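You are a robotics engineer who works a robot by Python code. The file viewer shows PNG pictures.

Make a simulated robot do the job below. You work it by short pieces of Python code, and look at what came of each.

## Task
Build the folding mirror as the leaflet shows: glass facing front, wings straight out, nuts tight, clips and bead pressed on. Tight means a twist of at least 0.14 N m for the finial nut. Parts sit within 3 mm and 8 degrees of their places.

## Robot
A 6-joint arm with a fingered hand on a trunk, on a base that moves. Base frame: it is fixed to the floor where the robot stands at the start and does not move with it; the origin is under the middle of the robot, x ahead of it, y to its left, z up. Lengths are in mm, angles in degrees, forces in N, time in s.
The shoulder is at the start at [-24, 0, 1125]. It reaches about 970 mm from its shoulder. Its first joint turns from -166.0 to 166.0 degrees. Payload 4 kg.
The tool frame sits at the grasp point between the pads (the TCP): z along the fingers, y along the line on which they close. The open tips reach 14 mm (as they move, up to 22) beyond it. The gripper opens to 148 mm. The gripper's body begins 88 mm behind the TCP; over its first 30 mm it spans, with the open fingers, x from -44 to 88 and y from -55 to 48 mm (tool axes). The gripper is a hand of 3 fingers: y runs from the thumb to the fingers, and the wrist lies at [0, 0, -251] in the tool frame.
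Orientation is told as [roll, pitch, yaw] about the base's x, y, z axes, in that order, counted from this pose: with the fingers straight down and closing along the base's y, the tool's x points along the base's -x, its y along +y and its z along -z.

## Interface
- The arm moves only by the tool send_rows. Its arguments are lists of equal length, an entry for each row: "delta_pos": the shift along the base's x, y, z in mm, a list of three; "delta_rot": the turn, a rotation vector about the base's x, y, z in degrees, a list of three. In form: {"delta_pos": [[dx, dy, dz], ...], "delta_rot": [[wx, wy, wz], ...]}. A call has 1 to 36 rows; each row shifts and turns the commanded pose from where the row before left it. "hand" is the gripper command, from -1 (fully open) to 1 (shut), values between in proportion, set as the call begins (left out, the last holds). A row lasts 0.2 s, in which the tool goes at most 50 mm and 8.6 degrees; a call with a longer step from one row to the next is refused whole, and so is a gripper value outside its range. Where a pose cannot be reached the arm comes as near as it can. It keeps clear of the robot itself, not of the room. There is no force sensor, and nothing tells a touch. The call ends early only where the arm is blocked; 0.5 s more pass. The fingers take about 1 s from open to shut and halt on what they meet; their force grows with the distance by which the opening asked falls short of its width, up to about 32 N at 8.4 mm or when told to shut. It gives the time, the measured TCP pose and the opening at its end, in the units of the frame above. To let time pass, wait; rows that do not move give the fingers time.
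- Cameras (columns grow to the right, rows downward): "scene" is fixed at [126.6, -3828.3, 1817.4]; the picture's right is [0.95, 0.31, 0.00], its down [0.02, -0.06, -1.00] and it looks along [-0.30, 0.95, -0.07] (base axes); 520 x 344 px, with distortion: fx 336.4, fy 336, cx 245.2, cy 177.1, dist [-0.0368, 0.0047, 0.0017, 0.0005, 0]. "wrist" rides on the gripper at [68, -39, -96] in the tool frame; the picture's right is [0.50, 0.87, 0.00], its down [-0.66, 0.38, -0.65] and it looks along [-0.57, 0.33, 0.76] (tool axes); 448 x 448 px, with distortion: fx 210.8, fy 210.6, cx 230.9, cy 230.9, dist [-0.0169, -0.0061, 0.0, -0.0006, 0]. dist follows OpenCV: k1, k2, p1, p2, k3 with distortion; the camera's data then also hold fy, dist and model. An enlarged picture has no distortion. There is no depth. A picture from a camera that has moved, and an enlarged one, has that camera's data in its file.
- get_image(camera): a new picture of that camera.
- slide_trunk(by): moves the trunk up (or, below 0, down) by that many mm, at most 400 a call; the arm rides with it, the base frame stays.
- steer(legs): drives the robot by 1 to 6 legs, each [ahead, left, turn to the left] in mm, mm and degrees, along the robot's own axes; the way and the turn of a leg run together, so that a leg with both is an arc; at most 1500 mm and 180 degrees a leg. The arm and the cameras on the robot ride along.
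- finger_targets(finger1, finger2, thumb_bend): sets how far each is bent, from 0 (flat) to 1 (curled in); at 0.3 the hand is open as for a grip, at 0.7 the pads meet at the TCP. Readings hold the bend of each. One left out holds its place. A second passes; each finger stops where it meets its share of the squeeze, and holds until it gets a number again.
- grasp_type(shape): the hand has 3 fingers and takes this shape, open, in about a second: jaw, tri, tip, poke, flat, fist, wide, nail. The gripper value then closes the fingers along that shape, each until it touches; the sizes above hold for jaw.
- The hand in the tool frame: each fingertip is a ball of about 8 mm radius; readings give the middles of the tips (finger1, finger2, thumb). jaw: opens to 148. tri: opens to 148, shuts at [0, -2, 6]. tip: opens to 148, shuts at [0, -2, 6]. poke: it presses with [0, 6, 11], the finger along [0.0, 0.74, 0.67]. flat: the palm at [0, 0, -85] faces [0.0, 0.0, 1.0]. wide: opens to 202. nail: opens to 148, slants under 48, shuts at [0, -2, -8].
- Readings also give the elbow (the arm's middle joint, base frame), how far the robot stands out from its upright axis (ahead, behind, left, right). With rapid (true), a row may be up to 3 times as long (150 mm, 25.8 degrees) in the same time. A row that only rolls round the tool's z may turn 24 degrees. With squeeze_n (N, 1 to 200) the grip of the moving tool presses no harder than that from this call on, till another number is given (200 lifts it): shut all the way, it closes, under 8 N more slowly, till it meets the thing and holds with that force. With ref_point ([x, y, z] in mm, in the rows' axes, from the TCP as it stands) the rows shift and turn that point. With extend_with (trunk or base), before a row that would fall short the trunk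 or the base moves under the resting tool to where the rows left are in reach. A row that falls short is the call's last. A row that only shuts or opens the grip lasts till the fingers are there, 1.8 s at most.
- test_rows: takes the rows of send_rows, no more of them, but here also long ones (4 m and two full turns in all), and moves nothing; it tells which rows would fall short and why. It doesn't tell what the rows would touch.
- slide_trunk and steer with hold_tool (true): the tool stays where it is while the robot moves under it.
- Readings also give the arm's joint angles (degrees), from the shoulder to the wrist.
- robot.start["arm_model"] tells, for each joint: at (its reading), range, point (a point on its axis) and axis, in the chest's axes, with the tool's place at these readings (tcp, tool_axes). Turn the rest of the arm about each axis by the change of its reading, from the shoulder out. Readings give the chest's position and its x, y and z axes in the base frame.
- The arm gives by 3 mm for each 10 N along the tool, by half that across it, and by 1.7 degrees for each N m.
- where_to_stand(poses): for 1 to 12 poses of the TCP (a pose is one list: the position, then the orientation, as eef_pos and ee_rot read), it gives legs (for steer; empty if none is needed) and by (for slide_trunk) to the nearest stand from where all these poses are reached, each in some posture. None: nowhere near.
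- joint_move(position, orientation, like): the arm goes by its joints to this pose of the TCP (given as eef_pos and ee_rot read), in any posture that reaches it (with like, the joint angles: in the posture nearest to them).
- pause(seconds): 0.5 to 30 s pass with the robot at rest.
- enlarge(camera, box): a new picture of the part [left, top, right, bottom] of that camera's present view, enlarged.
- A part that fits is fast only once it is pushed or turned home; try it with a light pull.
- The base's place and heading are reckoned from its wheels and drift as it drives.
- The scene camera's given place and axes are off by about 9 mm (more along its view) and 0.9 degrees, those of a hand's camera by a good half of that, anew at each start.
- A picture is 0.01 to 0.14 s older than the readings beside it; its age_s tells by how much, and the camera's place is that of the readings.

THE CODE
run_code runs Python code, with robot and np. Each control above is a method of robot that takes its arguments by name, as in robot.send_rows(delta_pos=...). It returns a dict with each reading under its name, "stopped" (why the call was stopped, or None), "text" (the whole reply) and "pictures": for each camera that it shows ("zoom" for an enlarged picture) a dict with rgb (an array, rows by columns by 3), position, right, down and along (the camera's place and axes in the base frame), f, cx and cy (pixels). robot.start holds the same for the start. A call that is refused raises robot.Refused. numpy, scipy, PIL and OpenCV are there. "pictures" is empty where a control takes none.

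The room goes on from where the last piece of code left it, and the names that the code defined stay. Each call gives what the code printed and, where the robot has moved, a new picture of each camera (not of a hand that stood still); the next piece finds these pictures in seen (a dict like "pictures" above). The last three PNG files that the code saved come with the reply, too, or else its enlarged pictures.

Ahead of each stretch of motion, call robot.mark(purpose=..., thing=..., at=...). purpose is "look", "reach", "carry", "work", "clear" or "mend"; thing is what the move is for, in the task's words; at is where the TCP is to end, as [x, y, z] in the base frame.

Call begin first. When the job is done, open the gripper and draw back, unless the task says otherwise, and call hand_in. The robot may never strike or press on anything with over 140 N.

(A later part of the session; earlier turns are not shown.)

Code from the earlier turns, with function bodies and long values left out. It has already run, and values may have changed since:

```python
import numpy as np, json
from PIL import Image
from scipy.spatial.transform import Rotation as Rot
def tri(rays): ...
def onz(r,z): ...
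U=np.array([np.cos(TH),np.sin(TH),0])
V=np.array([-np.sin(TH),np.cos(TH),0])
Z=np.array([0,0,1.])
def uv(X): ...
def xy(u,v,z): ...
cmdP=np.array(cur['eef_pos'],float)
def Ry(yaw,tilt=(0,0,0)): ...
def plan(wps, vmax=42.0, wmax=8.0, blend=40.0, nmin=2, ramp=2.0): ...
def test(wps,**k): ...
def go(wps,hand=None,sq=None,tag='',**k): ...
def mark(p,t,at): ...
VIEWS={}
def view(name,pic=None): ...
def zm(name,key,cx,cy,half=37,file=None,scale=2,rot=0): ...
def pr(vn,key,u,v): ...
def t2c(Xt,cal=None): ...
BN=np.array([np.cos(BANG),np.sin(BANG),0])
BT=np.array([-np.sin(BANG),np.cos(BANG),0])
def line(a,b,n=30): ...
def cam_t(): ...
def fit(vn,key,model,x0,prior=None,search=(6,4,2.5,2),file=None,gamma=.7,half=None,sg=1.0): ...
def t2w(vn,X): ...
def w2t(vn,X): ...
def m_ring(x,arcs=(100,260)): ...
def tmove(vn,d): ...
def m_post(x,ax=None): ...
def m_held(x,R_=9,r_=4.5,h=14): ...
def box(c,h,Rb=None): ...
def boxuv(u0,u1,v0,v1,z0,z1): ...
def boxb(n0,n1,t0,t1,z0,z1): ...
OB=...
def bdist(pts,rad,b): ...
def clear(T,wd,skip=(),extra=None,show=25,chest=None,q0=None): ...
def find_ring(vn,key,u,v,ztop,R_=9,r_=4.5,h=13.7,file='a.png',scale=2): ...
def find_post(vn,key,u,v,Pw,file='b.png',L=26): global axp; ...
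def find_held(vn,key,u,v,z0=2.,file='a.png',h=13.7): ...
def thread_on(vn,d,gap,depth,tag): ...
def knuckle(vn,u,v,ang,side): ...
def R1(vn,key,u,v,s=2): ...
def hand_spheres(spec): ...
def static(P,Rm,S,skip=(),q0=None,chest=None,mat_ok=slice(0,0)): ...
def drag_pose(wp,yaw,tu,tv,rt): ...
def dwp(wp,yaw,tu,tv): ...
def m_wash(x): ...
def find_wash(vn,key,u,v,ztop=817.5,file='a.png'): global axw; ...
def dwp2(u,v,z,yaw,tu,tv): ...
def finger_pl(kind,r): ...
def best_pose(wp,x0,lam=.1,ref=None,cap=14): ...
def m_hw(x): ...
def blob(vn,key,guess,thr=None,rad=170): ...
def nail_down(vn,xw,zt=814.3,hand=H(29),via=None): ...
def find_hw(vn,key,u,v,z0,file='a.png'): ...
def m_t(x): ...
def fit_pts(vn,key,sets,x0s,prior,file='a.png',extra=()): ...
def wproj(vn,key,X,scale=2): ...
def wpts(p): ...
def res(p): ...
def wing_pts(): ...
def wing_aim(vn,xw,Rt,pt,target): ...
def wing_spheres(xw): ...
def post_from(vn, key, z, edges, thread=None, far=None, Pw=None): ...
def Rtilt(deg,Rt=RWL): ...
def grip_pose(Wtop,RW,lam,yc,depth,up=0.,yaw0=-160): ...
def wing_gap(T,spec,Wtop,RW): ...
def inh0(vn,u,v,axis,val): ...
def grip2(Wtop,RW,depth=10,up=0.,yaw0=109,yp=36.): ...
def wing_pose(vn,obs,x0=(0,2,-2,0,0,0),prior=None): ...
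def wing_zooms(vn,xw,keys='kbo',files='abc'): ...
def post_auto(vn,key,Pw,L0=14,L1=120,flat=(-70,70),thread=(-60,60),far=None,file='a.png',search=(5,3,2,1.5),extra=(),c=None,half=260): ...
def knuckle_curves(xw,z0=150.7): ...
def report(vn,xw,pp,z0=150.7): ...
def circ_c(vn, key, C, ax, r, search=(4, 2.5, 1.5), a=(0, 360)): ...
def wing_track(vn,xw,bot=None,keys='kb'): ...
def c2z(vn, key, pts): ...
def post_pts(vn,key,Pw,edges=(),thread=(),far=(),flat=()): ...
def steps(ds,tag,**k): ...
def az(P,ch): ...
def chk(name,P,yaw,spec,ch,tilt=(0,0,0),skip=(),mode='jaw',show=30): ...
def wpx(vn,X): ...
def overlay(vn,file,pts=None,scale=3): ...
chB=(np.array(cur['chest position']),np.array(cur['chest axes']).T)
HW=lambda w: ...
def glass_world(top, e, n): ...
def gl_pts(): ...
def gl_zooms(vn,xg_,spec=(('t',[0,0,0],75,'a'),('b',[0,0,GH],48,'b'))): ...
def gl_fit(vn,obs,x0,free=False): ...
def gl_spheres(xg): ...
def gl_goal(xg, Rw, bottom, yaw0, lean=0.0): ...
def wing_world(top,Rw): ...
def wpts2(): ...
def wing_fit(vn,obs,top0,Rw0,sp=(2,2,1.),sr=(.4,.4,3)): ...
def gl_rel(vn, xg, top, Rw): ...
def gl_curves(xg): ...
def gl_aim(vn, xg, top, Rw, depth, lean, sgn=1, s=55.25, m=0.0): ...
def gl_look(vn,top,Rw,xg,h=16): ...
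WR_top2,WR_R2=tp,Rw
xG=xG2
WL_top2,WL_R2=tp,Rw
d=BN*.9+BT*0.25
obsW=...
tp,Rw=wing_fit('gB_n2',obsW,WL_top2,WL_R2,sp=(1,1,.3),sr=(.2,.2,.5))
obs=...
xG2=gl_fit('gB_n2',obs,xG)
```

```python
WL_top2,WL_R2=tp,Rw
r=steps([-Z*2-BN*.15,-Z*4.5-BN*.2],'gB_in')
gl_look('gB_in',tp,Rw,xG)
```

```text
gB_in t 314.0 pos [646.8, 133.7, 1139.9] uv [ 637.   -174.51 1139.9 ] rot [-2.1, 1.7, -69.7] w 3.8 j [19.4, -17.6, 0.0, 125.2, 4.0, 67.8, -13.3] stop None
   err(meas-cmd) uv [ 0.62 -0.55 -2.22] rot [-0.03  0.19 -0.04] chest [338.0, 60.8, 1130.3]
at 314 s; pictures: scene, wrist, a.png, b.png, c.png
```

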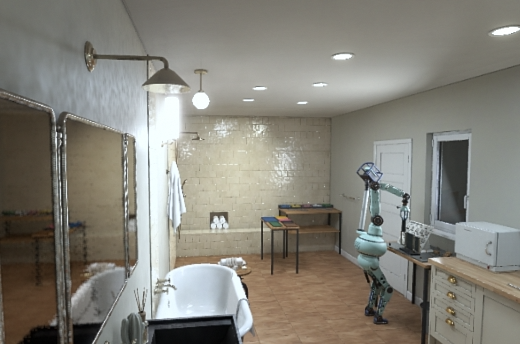

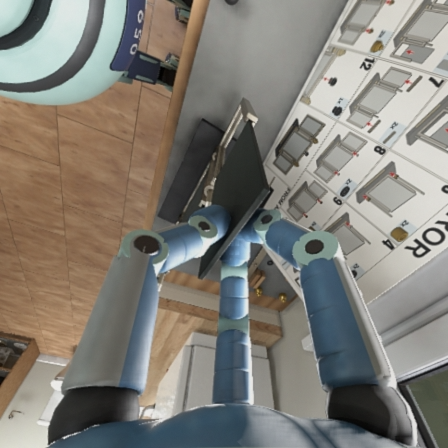

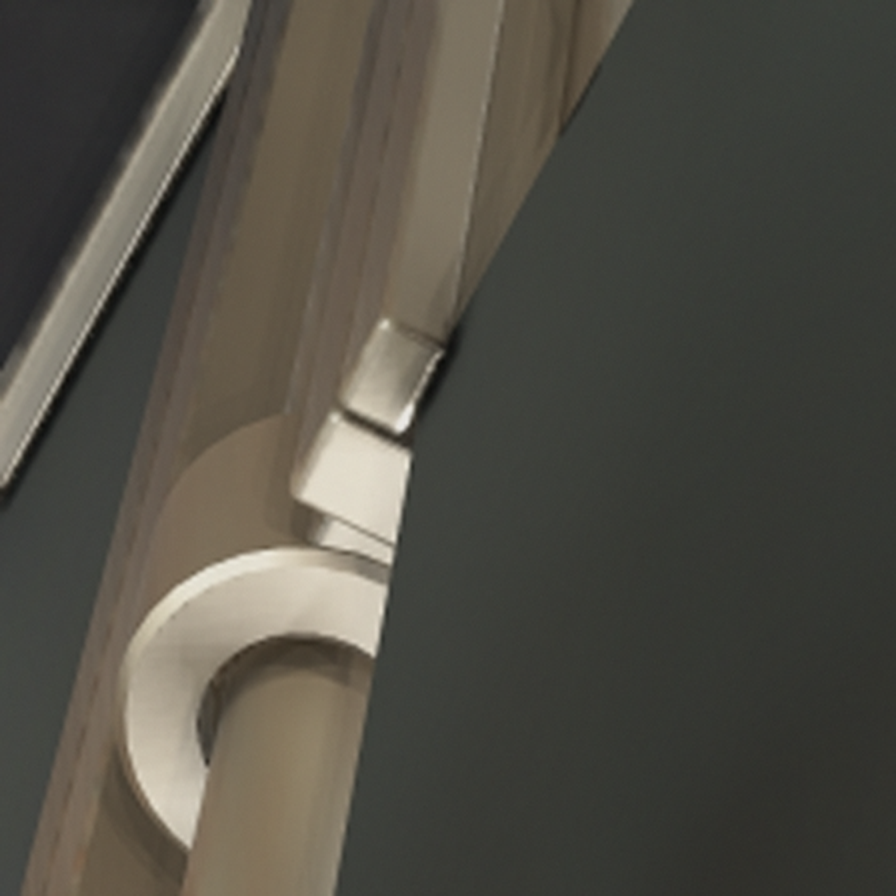

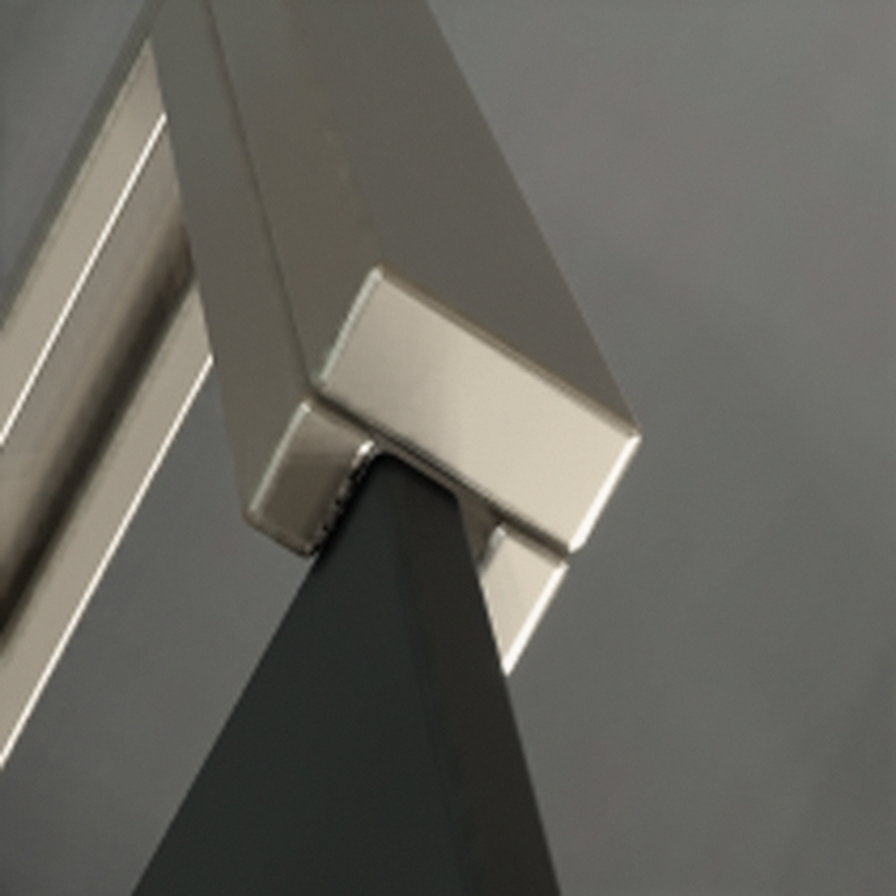

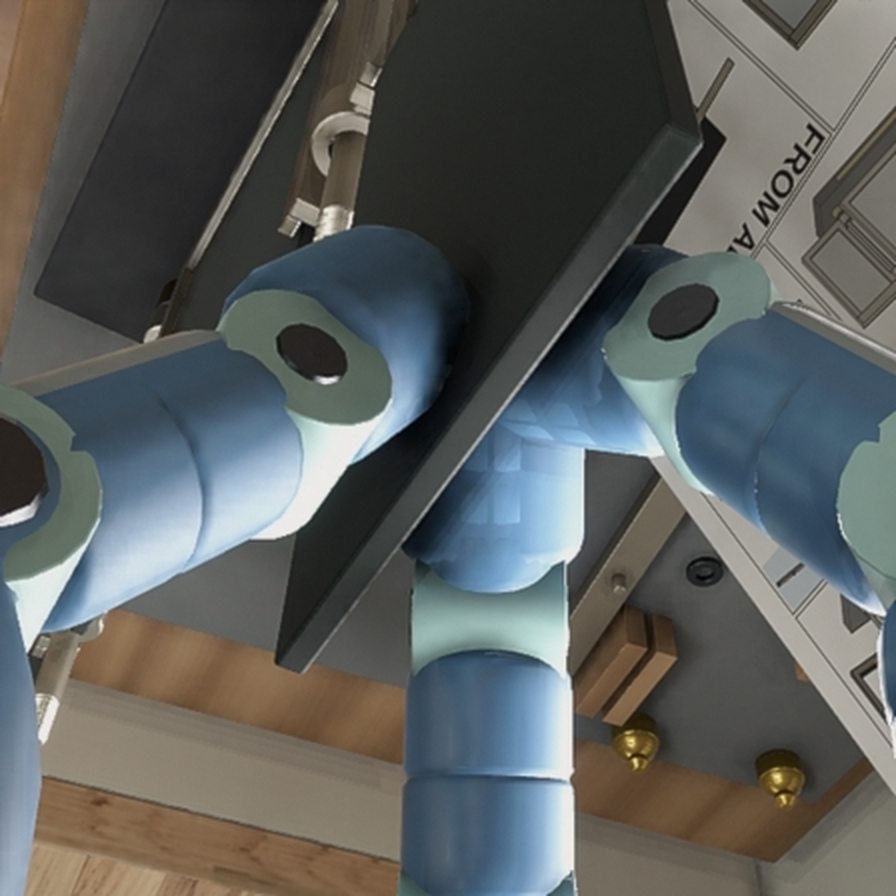

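```python
obsW={'top':dict(lipM=(384,316),lipMi=(447,348),webM=(288,497),w1M=(336,410)),
 'olP':dict(obM=(377,262),obP=(644,436),oiM=(314,392),oiP=(574,556),olM=(243,515),olMi=(313,558),oM=(149,36))}
tp,Rw=wing_fit('gB_in',obsW,WL_top2,WL_R2,sp=(1,1,.3),sr=(.2,.2,.5))
o=gl_rel('gB_in',xG,tp,Rw)
WL_top2,WL_R2=tp,Rw
dd=WL_top2-WR_top2;print('post line',np.linalg.norm(dd),np.degrees(np.arctan2(dd[1],dd[0]))-90,'wing L yaw',np.degrees(np.arctan2(-Rw[1,1],-Rw[0,1]))-90,'wing R yaw',np.degrees(np.arctan2(WR_R2[1,1],WR_R2[0,1]))-90)
w1=gl_aim('gB_in',xG,tp,Rw,14,0.6);w2=gl_aim('gB_in',xG,tp,Rw,32,0.);print(uv(w1[0]-cmdP),uv(w2[0]-cmdP))
mark('work','wing glass',w2[0]-Z*108)
r=go([w1,w2],vmax=8,blend=5,tag='gB_in2')
gl_look('gB_in2',tp,Rw,xG,h=20)
```

```text
wing shift (n,t,z) [-0.11 -0.83  0.14] rot [-0.05 -0.02 -0.03] sd [0.09 0.06 0.23 0.07 0.07 0.07] res [-0.  0.  2.  2.  2. -4. -1. -3. -1. -0.  1.  0. -5. -5.  2.  2. -2.  0.  1.  3. -0. -0.]
{'Bx': array([-0.47, 94.92,  2.15]), 'B_x': array([-0.53, 16.64,  4.09]), 'Tx': array([  -0.18,   91.12, -150.8 ]), 'T_x': array([  -0.24,   12.85, -148.86])}
post line 176.03989390934223 19.118050446941496 wing L yaw 21.183827813854776 wing R yaw 20.52892333651168
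dR [-0.72 -0.4   0.04]
dR [-1.28 -0.62  0.04]
[  0.38   1.4  -10.84] [  0.54   2.76 -28.84]
gB_in2 t 315.6 pos [646.1, 137.7, 1112.3] uv [ 638.19 -170.63 1112.3 ] rot [-1.9, 0.3, -69.6] w 3.8 j [17.3, -16.4, 0.0, 128.9, 2.5, 62.2, -10.7] stop None
   err(meas-cmd) uv [ 1.27  0.56 -0.98] rot [0.01 0.13 0.01] chest [338.1, 60.7, 1130.3]
at 316 s; pictures: scene, wrist, a.png, b.png, c.png
```

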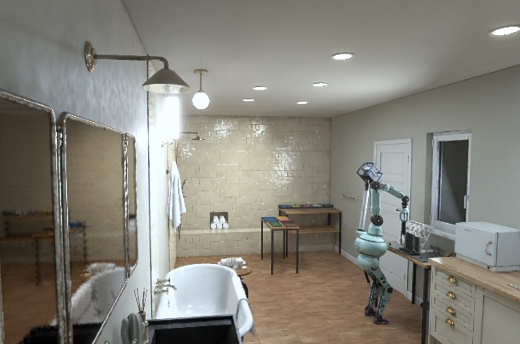

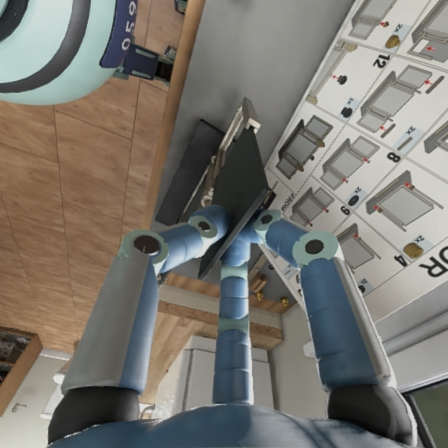

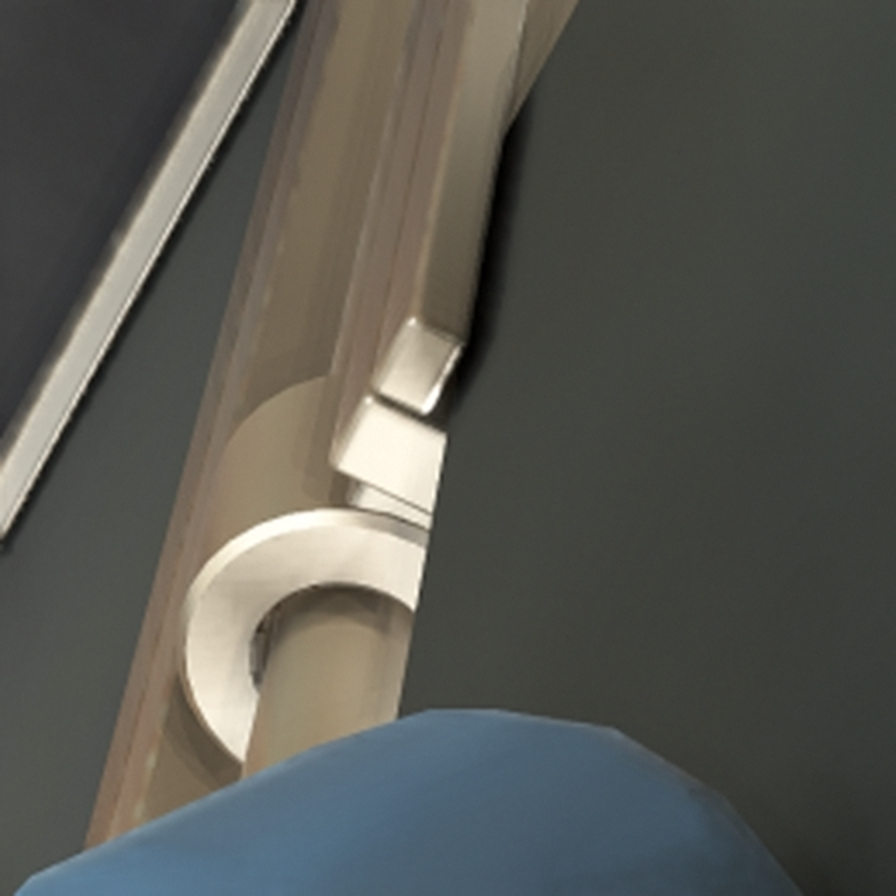

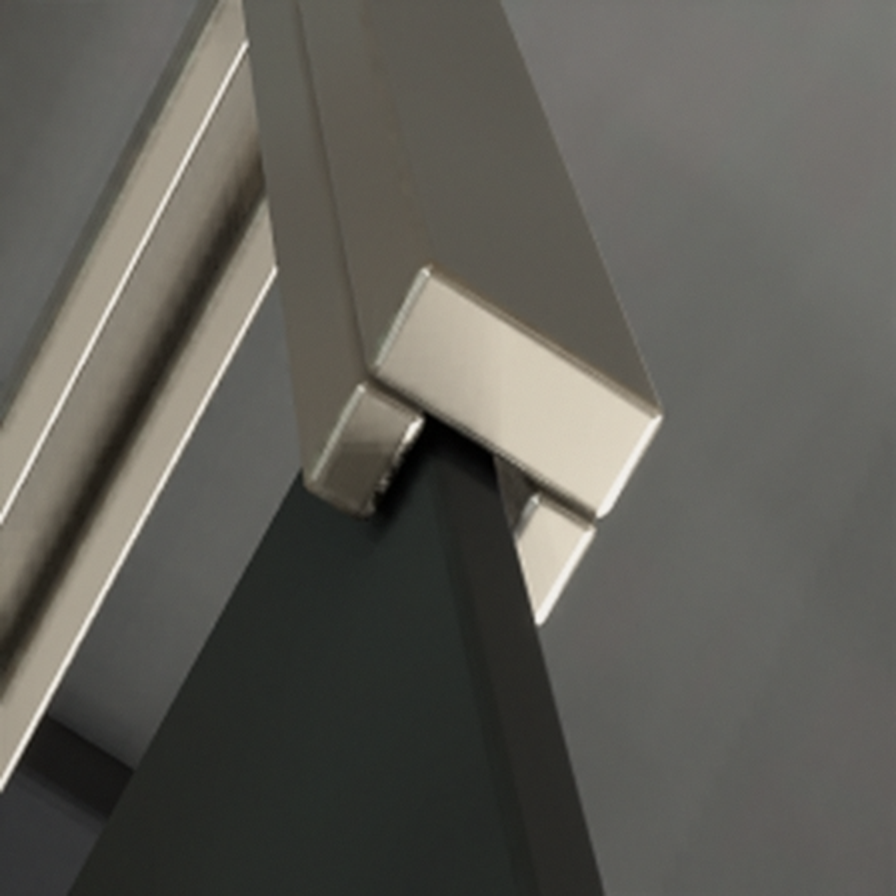

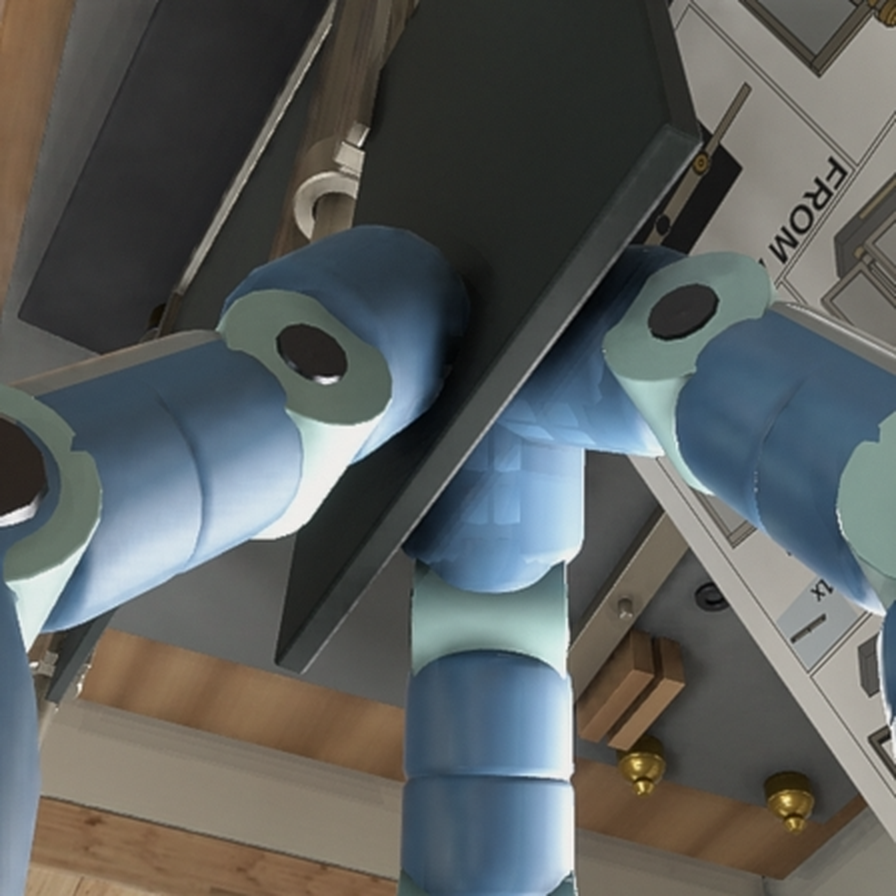

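```python
Rw2=Rot.from_rotvec([0,0,np.radians(-1.5)]).as_matrix()@Rw
w=gl_aim('gB_in2',xG,tp,Rw2,131,0.);print(uv(w[0]-cmdP),w[1:],Rw[:,2])
T=plan([w],vmax=18);clear(T,6,show=25);test([(w[0]-Z*14,w[1],w[2])],vmax=18)
```

```text
dR [-0.05  0.1  -1.54]
[   1.16   -2.02 -100.21] (np.float64(-71.14176898603866), array([-0.39,  1.87,  0.  ])) [ 0.   -0.01 -1.  ]
clearance {'postL': (11.5, 8.0, 'finger'), 'wL_in': (12.6, 8.0, 'finger'), 'wL_out': (14.8, 8.0, 'finger')} rows 8 | q min [ 17. -17.   0. 129.   3.  43. -11.] max [ 18.  -7.   0. 138.   3.  62. -10.]
9 rows: every row is in reach
fingertips at the last pose, as now bent (base frame): [[651.0, 143.0, 993.0], [654.0, 132.0, 992.0], [639.0, 132.0, 992.0]]
at 316 s; pictures: scene, wrist
```

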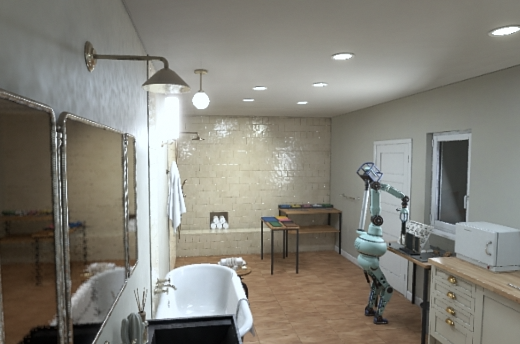

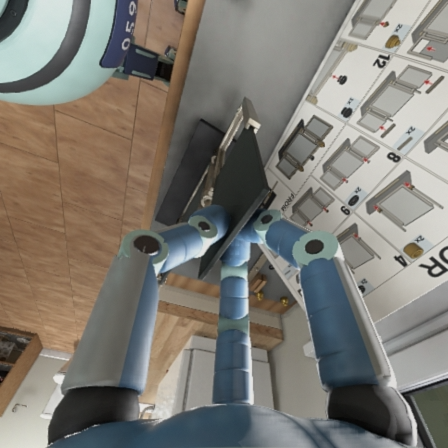

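```python
obsW={'top':dict(lipM=(411,315),lipMi=(466,341),webM=(329,465),w1M=(370,394)),
 'olP':dict(obM=(427,263),obP=(666,415),oiM=(368,375),oiP=(600,520),olM=(303,486),olMi=(364,522))}
tp,Rw=wing_fit('gB_in2',obsW,WL_top2,WL_R2,sp=(1,1,.3),sr=(.2,.2,.5))
o=gl_rel('gB_in2',xG,tp,Rw)
Rw2=Rot.from_rotvec([0,0,np.radians(-1.5)]).as_matrix()@Rw
w=gl_aim('gB_in2',xG,tp,Rw2,131,0.);print(uv(w[0]-cmdP),w[1:],Rw[:,2])
WL_top2,WL_R2=tp,Rw2
r=go([w],vmax=18,tag='gB_low')
vn='gB_low';view(vn)['sp']=(1.5,.2)
n=t2c(xG[:3])[0]*VIEWS[vn]['pic']['f']+[230.9,230.9];zm(vn,'t',n[0],n[1],75,'c.png')
n=t2c(xG[:3]+[10,4,152])[0]*VIEWS[vn]['pic']['f']+[230.9,230.9];zm(vn,'b',n[0],n[1],35,'b.png')
```

```text
wing shift (n,t,z) [0.33 1.16 0.06] rot [-0.03  0.02 -0.17] sd [0.11 0.09 0.22 0.2  0.2  0.08] res [ 0. -0.  3.  3. -0. -1. -1. -2. -1. -1. -2.  2. -3. -3.  1.  3.  0. -2.  4.  2.]
{'Bx': array([-0.19, 94.45, 30.81]), 'B_x': array([ 0.09, 16.15, 30.86]), 'Tx': array([  -0.57,   94.36, -122.19]), 'T_x': array([  -0.29,   16.06, -122.14])}
dR [-0.08  0.12 -1.71]
[   1.81   -0.94 -100.17] (np.float64(-71.31544441951411), array([-0.42,  1.89,  0.  ])) [ 0.   -0.01 -1.  ]
gB_low t 317.5 pos [646.8, 136.4, 1011.2] uv [ 638.23 -172.11 1011.2 ] rot [-2.2, 0.4, -71.2] w 3.7 j [16.8, -6.1, 0.0, 138.2, 3.3, 42.8, -10.0] stop None
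   err(meas-cmd) uv [-0.51  0.03 -1.91] rot [0.09 0.32 0.12] chest [338.0, 60.8, 1130.3]
at 318 s; pictures: scene, wrist, c.png, b.png
```

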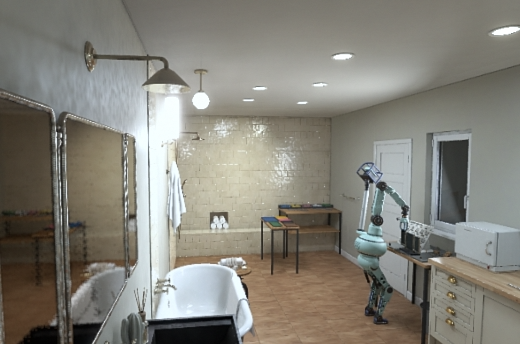

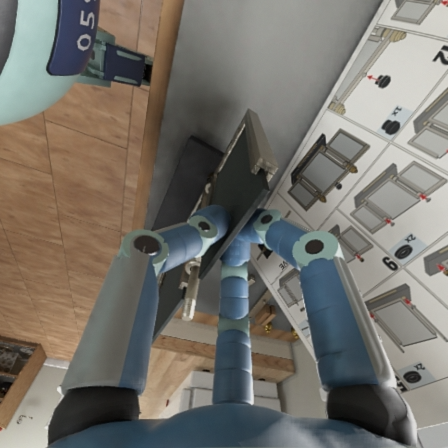

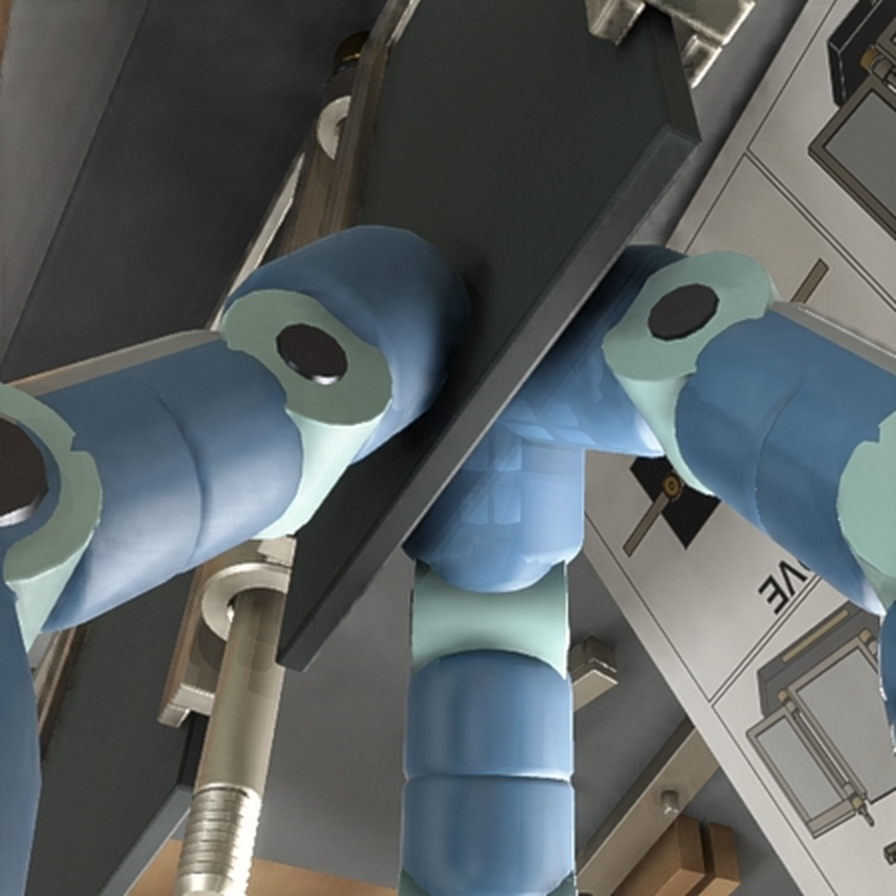

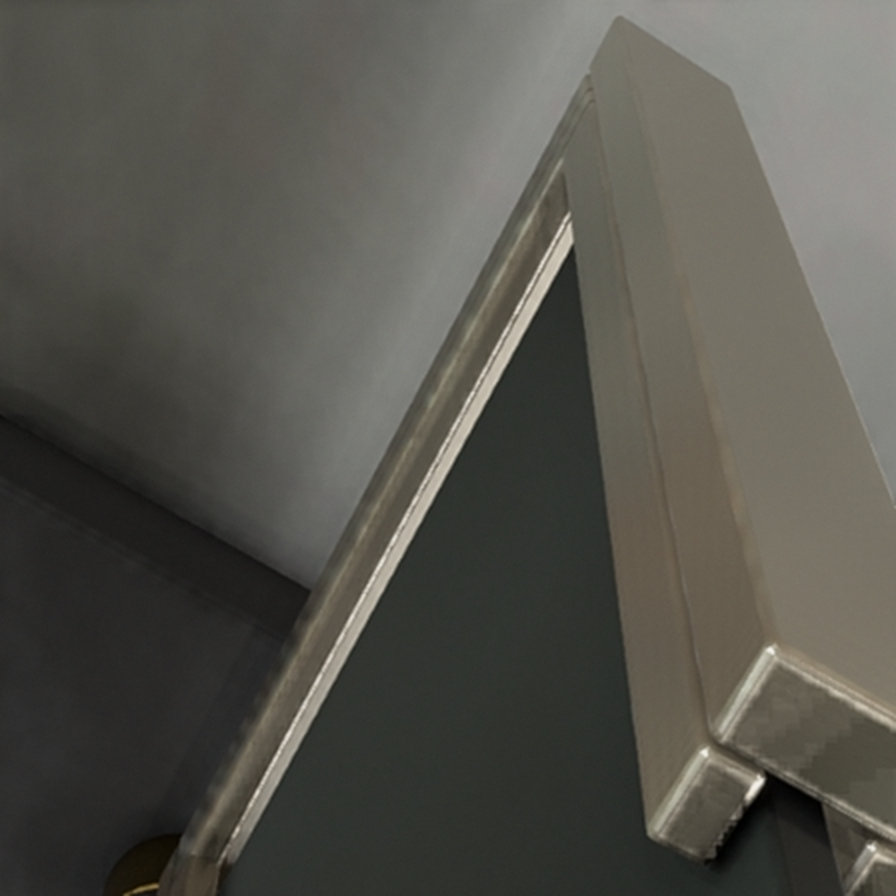

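```python
r=steps([-Z*4,-Z*8,-Z*10.5,-Z*12.3],'gB_seat')
vn='gB_seat';view(vn)['sp']=(1.5,.2);print(r['fingertips'])
n=t2c(xG[:3])[0]*VIEWS[vn]['pic']['f']+[230.9,230.9];zm(vn,'t',n[0],n[1],75,'c.png')
n=t2c(xG[:3]+[10,4,152])[0]*VIEWS[vn]['pic']['f']+[230.9,230.9];zm(vn,'b',n[0],n[1],35,'b.png')
import glob,os
print([f for f in sorted(glob.glob('*.png')) if 'zoom' not in f][:80])
```

```text
gB_seat t 318.5 pos [647.2, 136.8, 1000.0] uv [ 638.77 -171.93 1000.  ] rot [-2.2, 0.4, -71.2] w 3.8 j [16.7, -4.6, 0.0, 138.9, 3.4, 40.6, -10.1] stop None
   err(meas-cmd) uv [ 0.03  0.2  -0.81] rot [0.09 0.32 0.12] chest [337.9, 60.8, 1130.4]
[[7.0, 4.6, 3.9], [-4.2, 5.1, 5.0], [-0.3, -9.4, 6.7]]
['a.png', 'b.png', 'c.png', 'd.png']
at 319 s; pictures: scene, wrist, c.png, b.png
```

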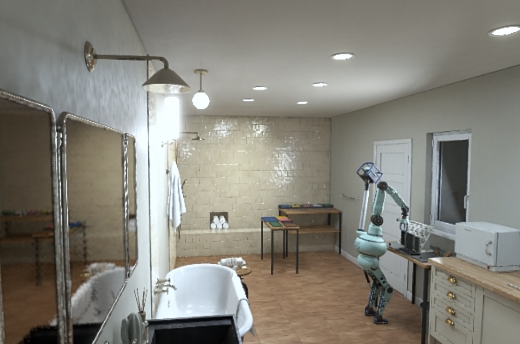

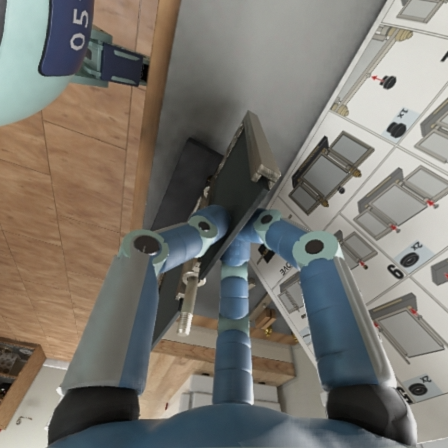

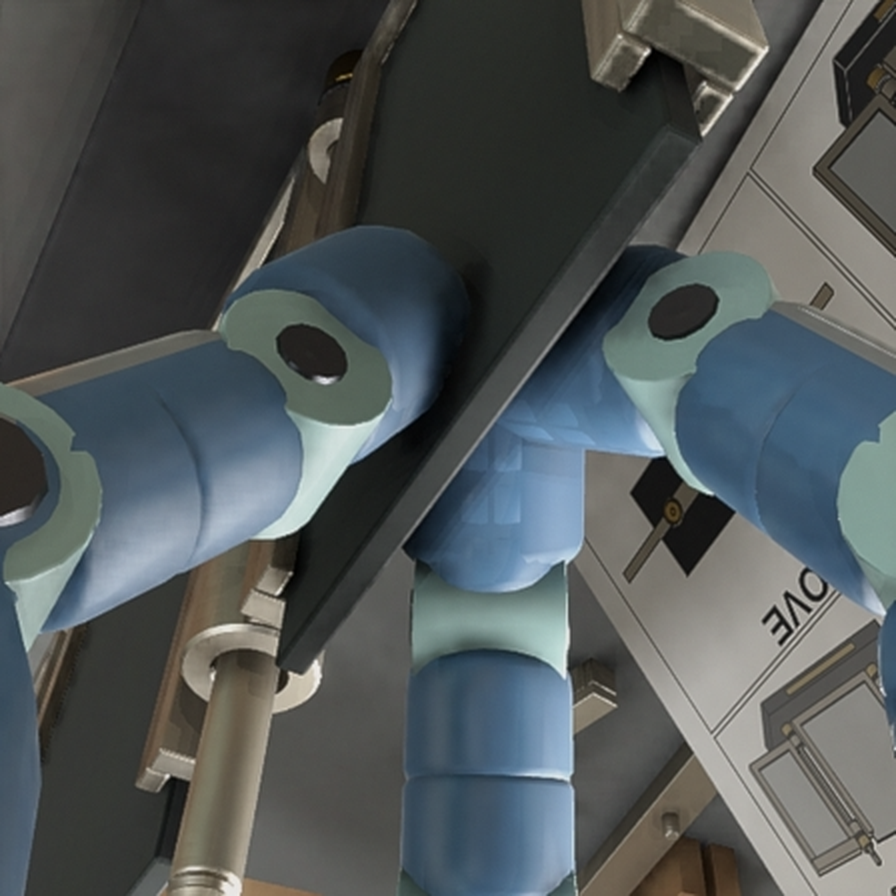

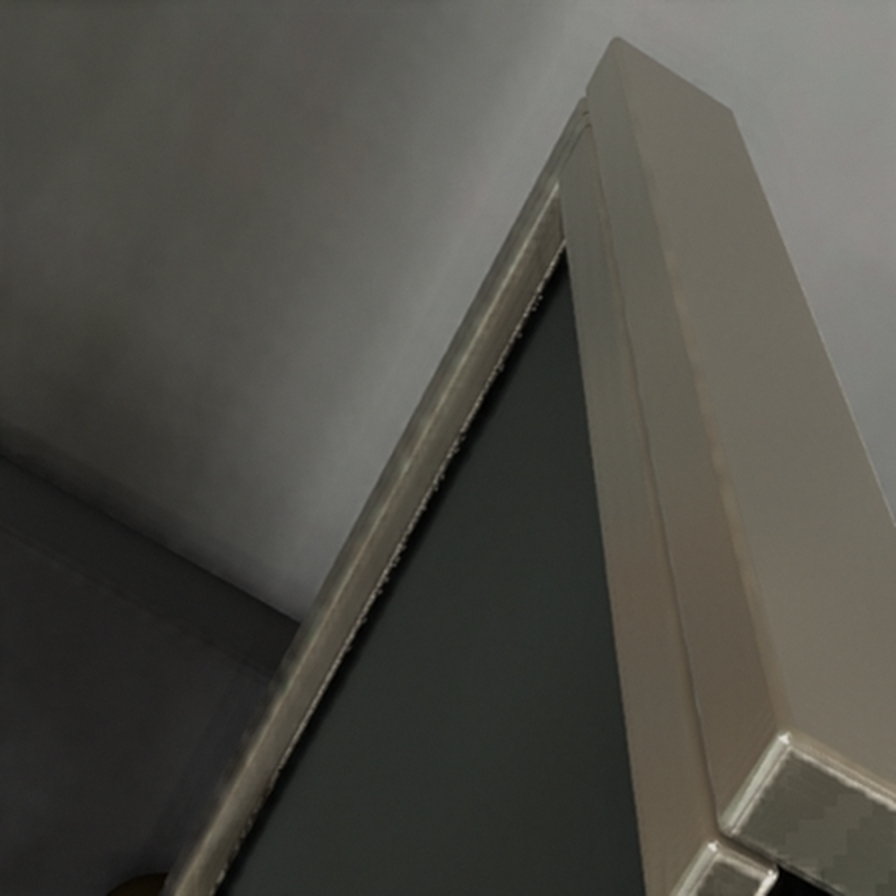

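```python
for k,v in VIEWS.items():
    if v['zs']: print(k,list(v['zs'].keys()),end='; ')
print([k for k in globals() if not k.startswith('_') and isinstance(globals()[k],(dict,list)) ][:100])
```

```text
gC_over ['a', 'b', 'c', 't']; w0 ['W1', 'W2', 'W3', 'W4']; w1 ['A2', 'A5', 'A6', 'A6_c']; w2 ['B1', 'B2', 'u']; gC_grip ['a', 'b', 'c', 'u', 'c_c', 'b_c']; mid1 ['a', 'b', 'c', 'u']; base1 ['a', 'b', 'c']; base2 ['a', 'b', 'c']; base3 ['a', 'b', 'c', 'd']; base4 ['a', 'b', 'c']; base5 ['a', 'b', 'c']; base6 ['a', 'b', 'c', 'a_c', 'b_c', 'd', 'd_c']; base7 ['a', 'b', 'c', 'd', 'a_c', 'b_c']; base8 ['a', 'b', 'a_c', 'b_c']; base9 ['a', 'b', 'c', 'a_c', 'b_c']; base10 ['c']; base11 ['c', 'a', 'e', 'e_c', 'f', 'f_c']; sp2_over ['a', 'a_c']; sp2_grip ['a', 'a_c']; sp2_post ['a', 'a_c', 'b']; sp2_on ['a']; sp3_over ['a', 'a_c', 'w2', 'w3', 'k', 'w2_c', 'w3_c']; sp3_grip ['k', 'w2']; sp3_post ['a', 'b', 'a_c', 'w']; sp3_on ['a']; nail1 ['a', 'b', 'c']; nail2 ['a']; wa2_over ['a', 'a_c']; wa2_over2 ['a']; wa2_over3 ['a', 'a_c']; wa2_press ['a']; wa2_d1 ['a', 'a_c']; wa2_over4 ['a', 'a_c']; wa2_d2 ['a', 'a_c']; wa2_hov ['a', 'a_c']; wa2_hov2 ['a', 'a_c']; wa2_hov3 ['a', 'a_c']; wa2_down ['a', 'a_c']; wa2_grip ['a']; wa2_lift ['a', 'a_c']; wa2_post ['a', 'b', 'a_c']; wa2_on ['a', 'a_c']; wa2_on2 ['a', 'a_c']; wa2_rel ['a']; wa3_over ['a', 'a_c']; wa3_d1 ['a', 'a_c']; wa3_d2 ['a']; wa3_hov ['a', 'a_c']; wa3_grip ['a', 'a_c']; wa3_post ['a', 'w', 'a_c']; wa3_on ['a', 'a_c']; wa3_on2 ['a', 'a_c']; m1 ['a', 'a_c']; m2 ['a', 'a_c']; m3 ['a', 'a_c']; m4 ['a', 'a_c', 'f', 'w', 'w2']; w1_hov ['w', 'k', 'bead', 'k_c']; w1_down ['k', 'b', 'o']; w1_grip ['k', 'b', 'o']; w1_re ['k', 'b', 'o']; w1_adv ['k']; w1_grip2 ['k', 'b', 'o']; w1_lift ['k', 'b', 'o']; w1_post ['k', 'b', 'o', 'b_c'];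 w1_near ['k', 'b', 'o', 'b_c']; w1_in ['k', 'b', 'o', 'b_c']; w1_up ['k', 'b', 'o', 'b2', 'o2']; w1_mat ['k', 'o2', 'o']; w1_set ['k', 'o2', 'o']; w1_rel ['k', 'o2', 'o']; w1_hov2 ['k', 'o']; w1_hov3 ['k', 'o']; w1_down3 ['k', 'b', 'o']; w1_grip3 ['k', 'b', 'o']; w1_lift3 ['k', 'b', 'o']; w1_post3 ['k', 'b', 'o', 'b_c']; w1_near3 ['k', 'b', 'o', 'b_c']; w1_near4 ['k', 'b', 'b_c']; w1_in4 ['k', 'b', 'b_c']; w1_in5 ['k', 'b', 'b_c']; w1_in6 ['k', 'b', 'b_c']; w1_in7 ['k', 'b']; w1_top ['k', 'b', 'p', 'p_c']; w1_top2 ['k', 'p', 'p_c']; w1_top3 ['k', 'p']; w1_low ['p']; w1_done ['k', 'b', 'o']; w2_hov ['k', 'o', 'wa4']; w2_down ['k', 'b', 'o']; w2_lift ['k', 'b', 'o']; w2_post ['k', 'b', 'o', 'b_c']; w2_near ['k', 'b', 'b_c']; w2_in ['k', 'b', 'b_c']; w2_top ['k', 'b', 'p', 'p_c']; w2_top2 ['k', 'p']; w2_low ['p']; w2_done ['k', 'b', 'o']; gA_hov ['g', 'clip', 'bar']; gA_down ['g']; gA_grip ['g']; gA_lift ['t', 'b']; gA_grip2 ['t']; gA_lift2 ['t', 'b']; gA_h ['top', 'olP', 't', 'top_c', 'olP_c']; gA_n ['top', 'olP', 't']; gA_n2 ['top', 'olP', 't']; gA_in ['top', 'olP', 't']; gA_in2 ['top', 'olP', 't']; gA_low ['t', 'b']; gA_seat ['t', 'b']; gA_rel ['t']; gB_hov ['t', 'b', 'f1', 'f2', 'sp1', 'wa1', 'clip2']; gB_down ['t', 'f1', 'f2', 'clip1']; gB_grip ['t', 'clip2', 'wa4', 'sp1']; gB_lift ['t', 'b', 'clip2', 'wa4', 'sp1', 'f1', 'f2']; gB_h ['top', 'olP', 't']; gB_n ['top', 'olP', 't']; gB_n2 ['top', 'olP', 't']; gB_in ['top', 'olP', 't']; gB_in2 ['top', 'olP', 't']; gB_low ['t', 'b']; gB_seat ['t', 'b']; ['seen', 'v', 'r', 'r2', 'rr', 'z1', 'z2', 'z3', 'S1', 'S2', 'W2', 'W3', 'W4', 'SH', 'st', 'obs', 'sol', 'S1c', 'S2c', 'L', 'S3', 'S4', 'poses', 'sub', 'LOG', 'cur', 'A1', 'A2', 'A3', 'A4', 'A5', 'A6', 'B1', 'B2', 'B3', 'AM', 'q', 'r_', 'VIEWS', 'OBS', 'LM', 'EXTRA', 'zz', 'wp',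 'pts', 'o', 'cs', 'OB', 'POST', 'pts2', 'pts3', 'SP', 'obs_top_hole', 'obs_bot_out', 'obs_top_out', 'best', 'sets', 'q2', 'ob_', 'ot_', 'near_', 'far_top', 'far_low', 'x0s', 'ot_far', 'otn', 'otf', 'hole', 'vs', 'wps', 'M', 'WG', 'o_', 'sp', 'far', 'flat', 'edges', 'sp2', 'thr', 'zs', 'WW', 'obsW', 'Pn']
at 319 s; pictures: none, as the robot has not moved
```

```python
def sheet(imgs,file,n=2,s=448):
    rows=(len(imgs)+n-1)//n;im=Image.new('RGB',(n*s,rows*s))
    for i,a in enumerate(imgs): im.paste(Image.fromarray(np.asarray(a).astype(np.uint8)).resize((s,s),Image.LANCZOS),((i%n)*s,(i//n)*s))
    im.save(file)
sheet([VIEWS['gA_hov']['zs']['clip']['rgb'],VIEWS['gB_down']['zs']['clip1']['rgb'],VIEWS['gB_grip']['zs']['clip2']['rgb'],VIEWS['gB_lift']['zs']['clip2']['rgb']],'a.png')
sheet([VIEWS['w0']['zs'][k]['rgb'] for k in ('W1','W2','W3','W4')],'b.png',s=600)
zm('gB_seat','L',400,300,47,'c.png')
```

```text
at 319 s; pictures: a.png, b.png, c.png
```

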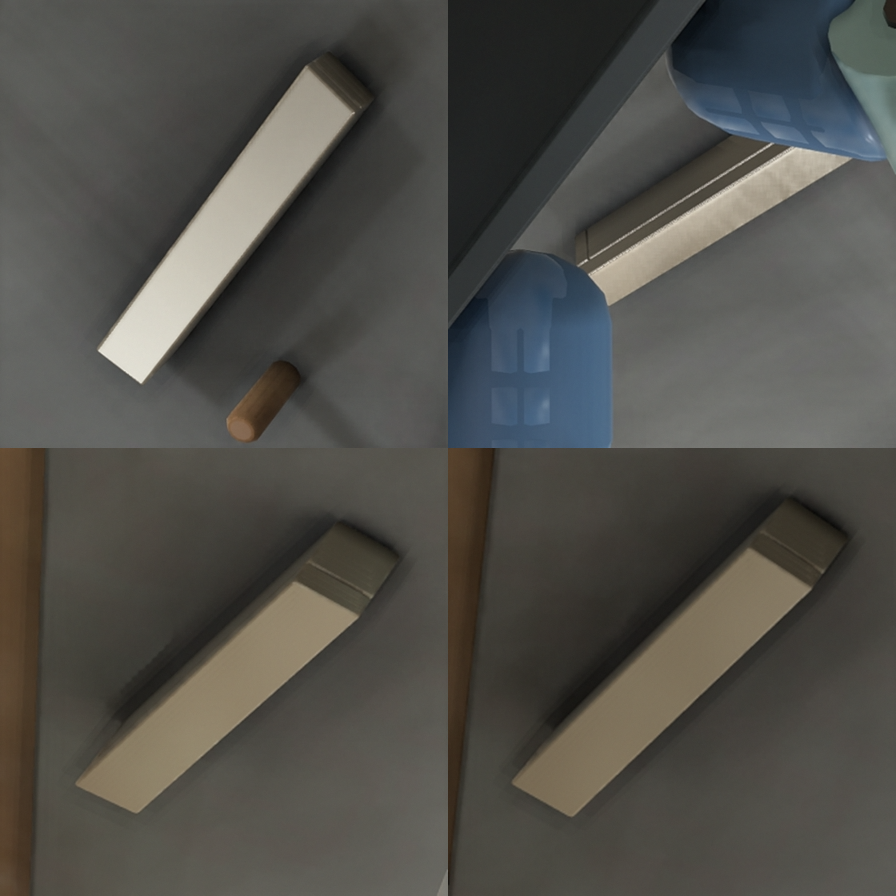

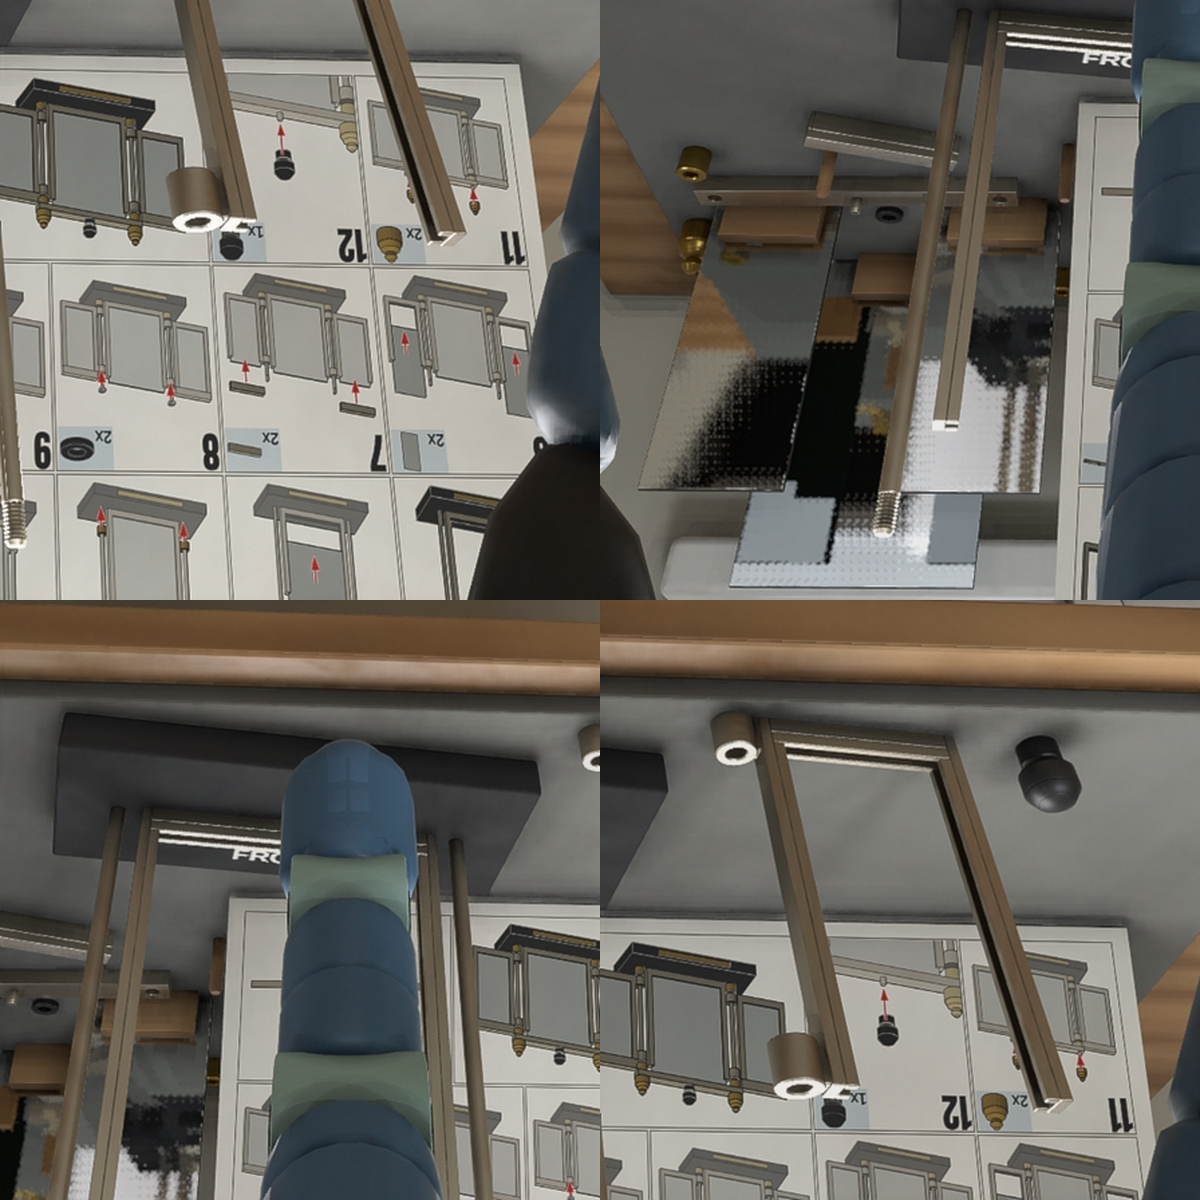

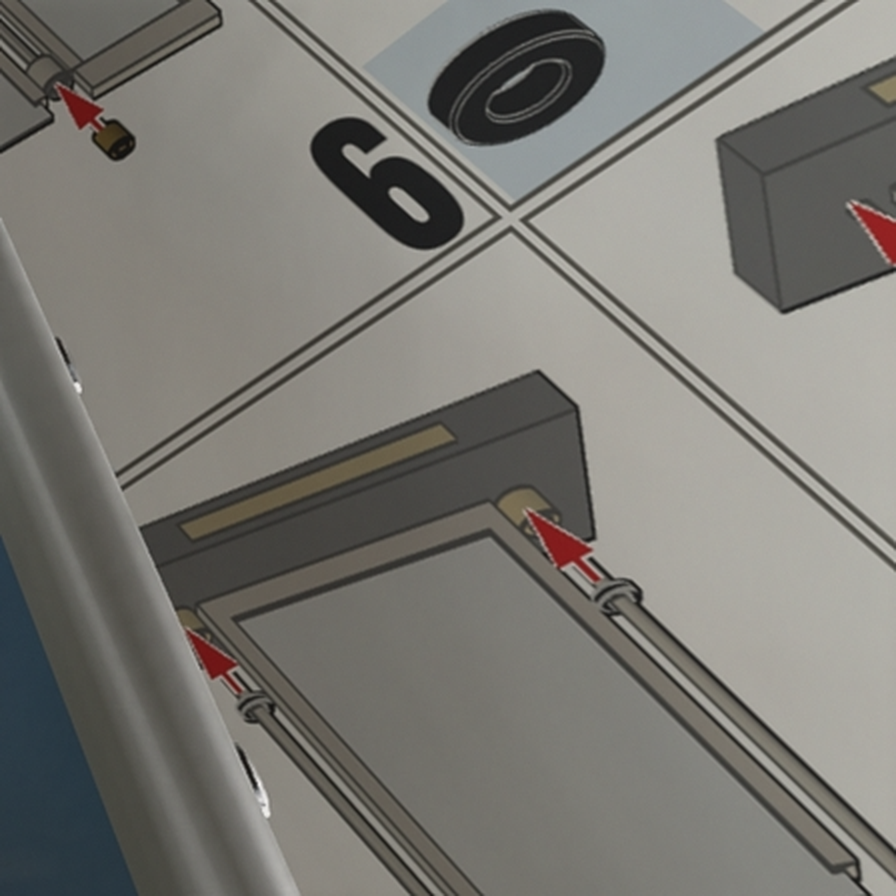

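```python
print(chB)
# clip2 from this stand's pictures
c2=[]
for a,b in zip([(304,581),(358,615),(76,783),(138,813)],[(752,547),(811,590),(512,783),(573,817)]):
    ra=pr('gB_grip','clip2',a[0]*2,(a[1]-448)*2);rb=pr('gB_lift','clip2',(b[0]-448)*2,(b[1]-448)*2)
    print(uv(onz(ra,829.5)).round(1),uv(onz(rb,829.5)).round(1),uv(tri([ra,rb])[0]).round(1))
C2=xy(1004.7,-263.9,829.5)
for yaw in (-83.6,-263.6):
  for lean in (0,4,6,8,10):
    ax=np.array([np.cos(np.radians(96.4)),np.sin(np.radians(96.4)),0]);t=-ax*lean
    Rm=Ry(yaw,t);P=C2-5.5*Z-Rm@[0,-4.55,6]
    chk('c2 %d %d'%(yaw,lean),P,yaw,36,chB,tilt=t,skip=('clip2',))
```

```text
(array([ 337.5,   59.8, 1128.2]), array([[ 0.88, -0.47,  0.12],
       [ 0.47,  0.88,  0.06],
       [-0.13,  0.  ,  0.99]]))
[ 992.8 -304.3  829.5] [ 994.4 -305.1  829.5] [ 992.9 -307.2  831.6]
[ 983.5 -299.7  829.5] [ 983.9 -300.1  829.5] [ 983.4 -301.4  830.7]
[1025.3 -222.2  829.5] [1026.  -222.8  829.5] [1025.  -224.7  831. ]
[1014.3 -217.6  829.5] [1014.9 -218.7  829.5] [1013.6 -222.   832.1]
c2 -83 0   err 0.0 [15. 60.  0. 55.  2. 58.  5.] {'sill': (-13, 'body'), 'wall': (10, 'finger')}
c2 -83 4   err 0.0 [15. 57.  0. 62.  2. 50.  5.] {'sill': (-4, 'body'), 'wall': (13, 'finger'), 'leaflet': (27, 'arm')}
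c2 -83 6   err 0.0 [15. 55.  0. 65.  2. 46.  6.] {'sill': (-1, 'body'), 'wall': (15, 'finger'), 'leaflet': (23, 'arm')}
c2 -83 8   err 0.0 [15. 54.  0. 68.  1. 42.  6.] {'sill': (1, 'body'), 'wall': (17, 'finger'), 'leaflet': (20, 'arm')}
c2 -83 10  err 0.0 [15. 53.  0. 71.  1. 39.  6.] {'sill': (4, 'body'), 'wall': (19, 'finger'), 'leaflet': (16, 'arm')}
c2 -263 0  err 0.0 [ 15.  58.   0.  59.   2.  56. 185.] {'sill': (-4, 'body'), 'wall': (10, 'finger'), 'leaflet': (29, 'arm')}
c2 -263 4  err 0.0 [ 15.  55.   0.  65.   2.  48. 185.] {'sill': (2, 'body'), 'wall': (13, 'finger'), 'leaflet': (23, 'arm')}
c2 -263 6  err 0.0 [ 15.  54.   0.  69.   2.  44. 186.] {'sill': (5, 'body'), 'wall': (15, 'finger'), 'leaflet': (20, 'arm')}
c2 -263 8  err 0.0 [ 15.  53.   0.  71.   1.  41. 186.] {'sill': (9, 'body'), 'wall': (17, 'finger'), 'leaflet': (16, 'arm')}
c2 -263 10 err 0.0 [ 15.  52.   0.  74.   1.  37. 186.] {'sill': (12, 'body'), 'wall': (19, 'finger'), 'leaflet': (10, 'arm')}
at 319 s; pictures: none, as the robot has not moved
```

```python
OB['gL']=boxb(-2,2,104,183,860,1012)
C2=xy(1004.4,-262.3,829.5);axc=np.array([np.cos(np.radians(96.4)),np.sin(np.radians(96.4)),0]);nc=np.array([axc[1],-axc[0],0])
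t8=-axc*8+nc*1.0
Rm=Ry(-83.6,t8);print(Rm[:,2]@U,Rm[:,2]@V)
Pg=C2-12*axc-5.1*Z-Rm@[0,-4.55,6];print(uv(Pg))
chk('grip',Pg,-83.6,36,chB,tilt=t8,skip=('clip2',))
Ph=Pg+Z*26-nc*14
chk('hov',Ph,-83.6,36,chB,tilt=t8)
wps=[(cmdP+Z*60+BT*3,None),(xy(760,-215,1130),-75,np.zeros(3)),(xy(945,-265,1130),-83.6,np.zeros(3)),(xy(960,-272,960),-83.6,t8*.3),(xy(968,-272,885),-83.6,t8*.8),(Ph,-83.6,t8)]
T=plan(wps,vmax=42,blend=60);clear(T,22,show=30)
T2=np.array([np.r_[Ph+(Pg-Ph)*s,-83.6,t8] for s in np.linspace(0,1,5)]);clear(T2,36,show=30,q0=[15,54,0,68,1,42,6])
```

```text
0.13638823629368355 -0.032680943304329364
[1003.58 -274.93  830.97]
grip       err 0.0 [16. 54.  0. 69.  4. 42.  3.] {'sill': (5, 'body'), 'wall': (22, 'finger'), 'leaflet': (18, 'arm')}
hov        err 0.0 [16. 49.  0. 74.  4. 42.  3.] {'sill': (7, 'body'), 'leaflet': (29, 'arm'), 'clip2': (13, 'finger')}
clearance {'gL': (-0.1, 1.0, 'finger'), 'wL_in': (3.0, 0.0, 'finger'), 'wL_out': (4.9, 0.0, 'finger'), 'sill': (7.2, 18.0, 'body'), 'postL': (11.5, 0.0, 'finger'), 'leaflet': (12.0, 12.5, 'finger'), 'clip2': (13.1, 18.0, 'finger'), 'frame': (28.2, 0.0, 'finger')} rows 18 | q min [ 16. -10.   0.  66.   2.  40. -10.] max [ 19.  49.   0. 139.   4.  77.   3.]
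clearance {'clip2': (-2.2, 3.0, 'finger'), 'sill': (3.9, 2.5, 'body'), 'leaflet': (18.1, 4.0, 'arm'), 'wall': (21.7, 4.0, 'finger')} rows 4 | q min [16. 49.  0. 69.  4. 41.  3.] max [16. 54.  0. 74.  4. 42.  3.]
at 319 s; pictures: none, as the robot has not moved
```

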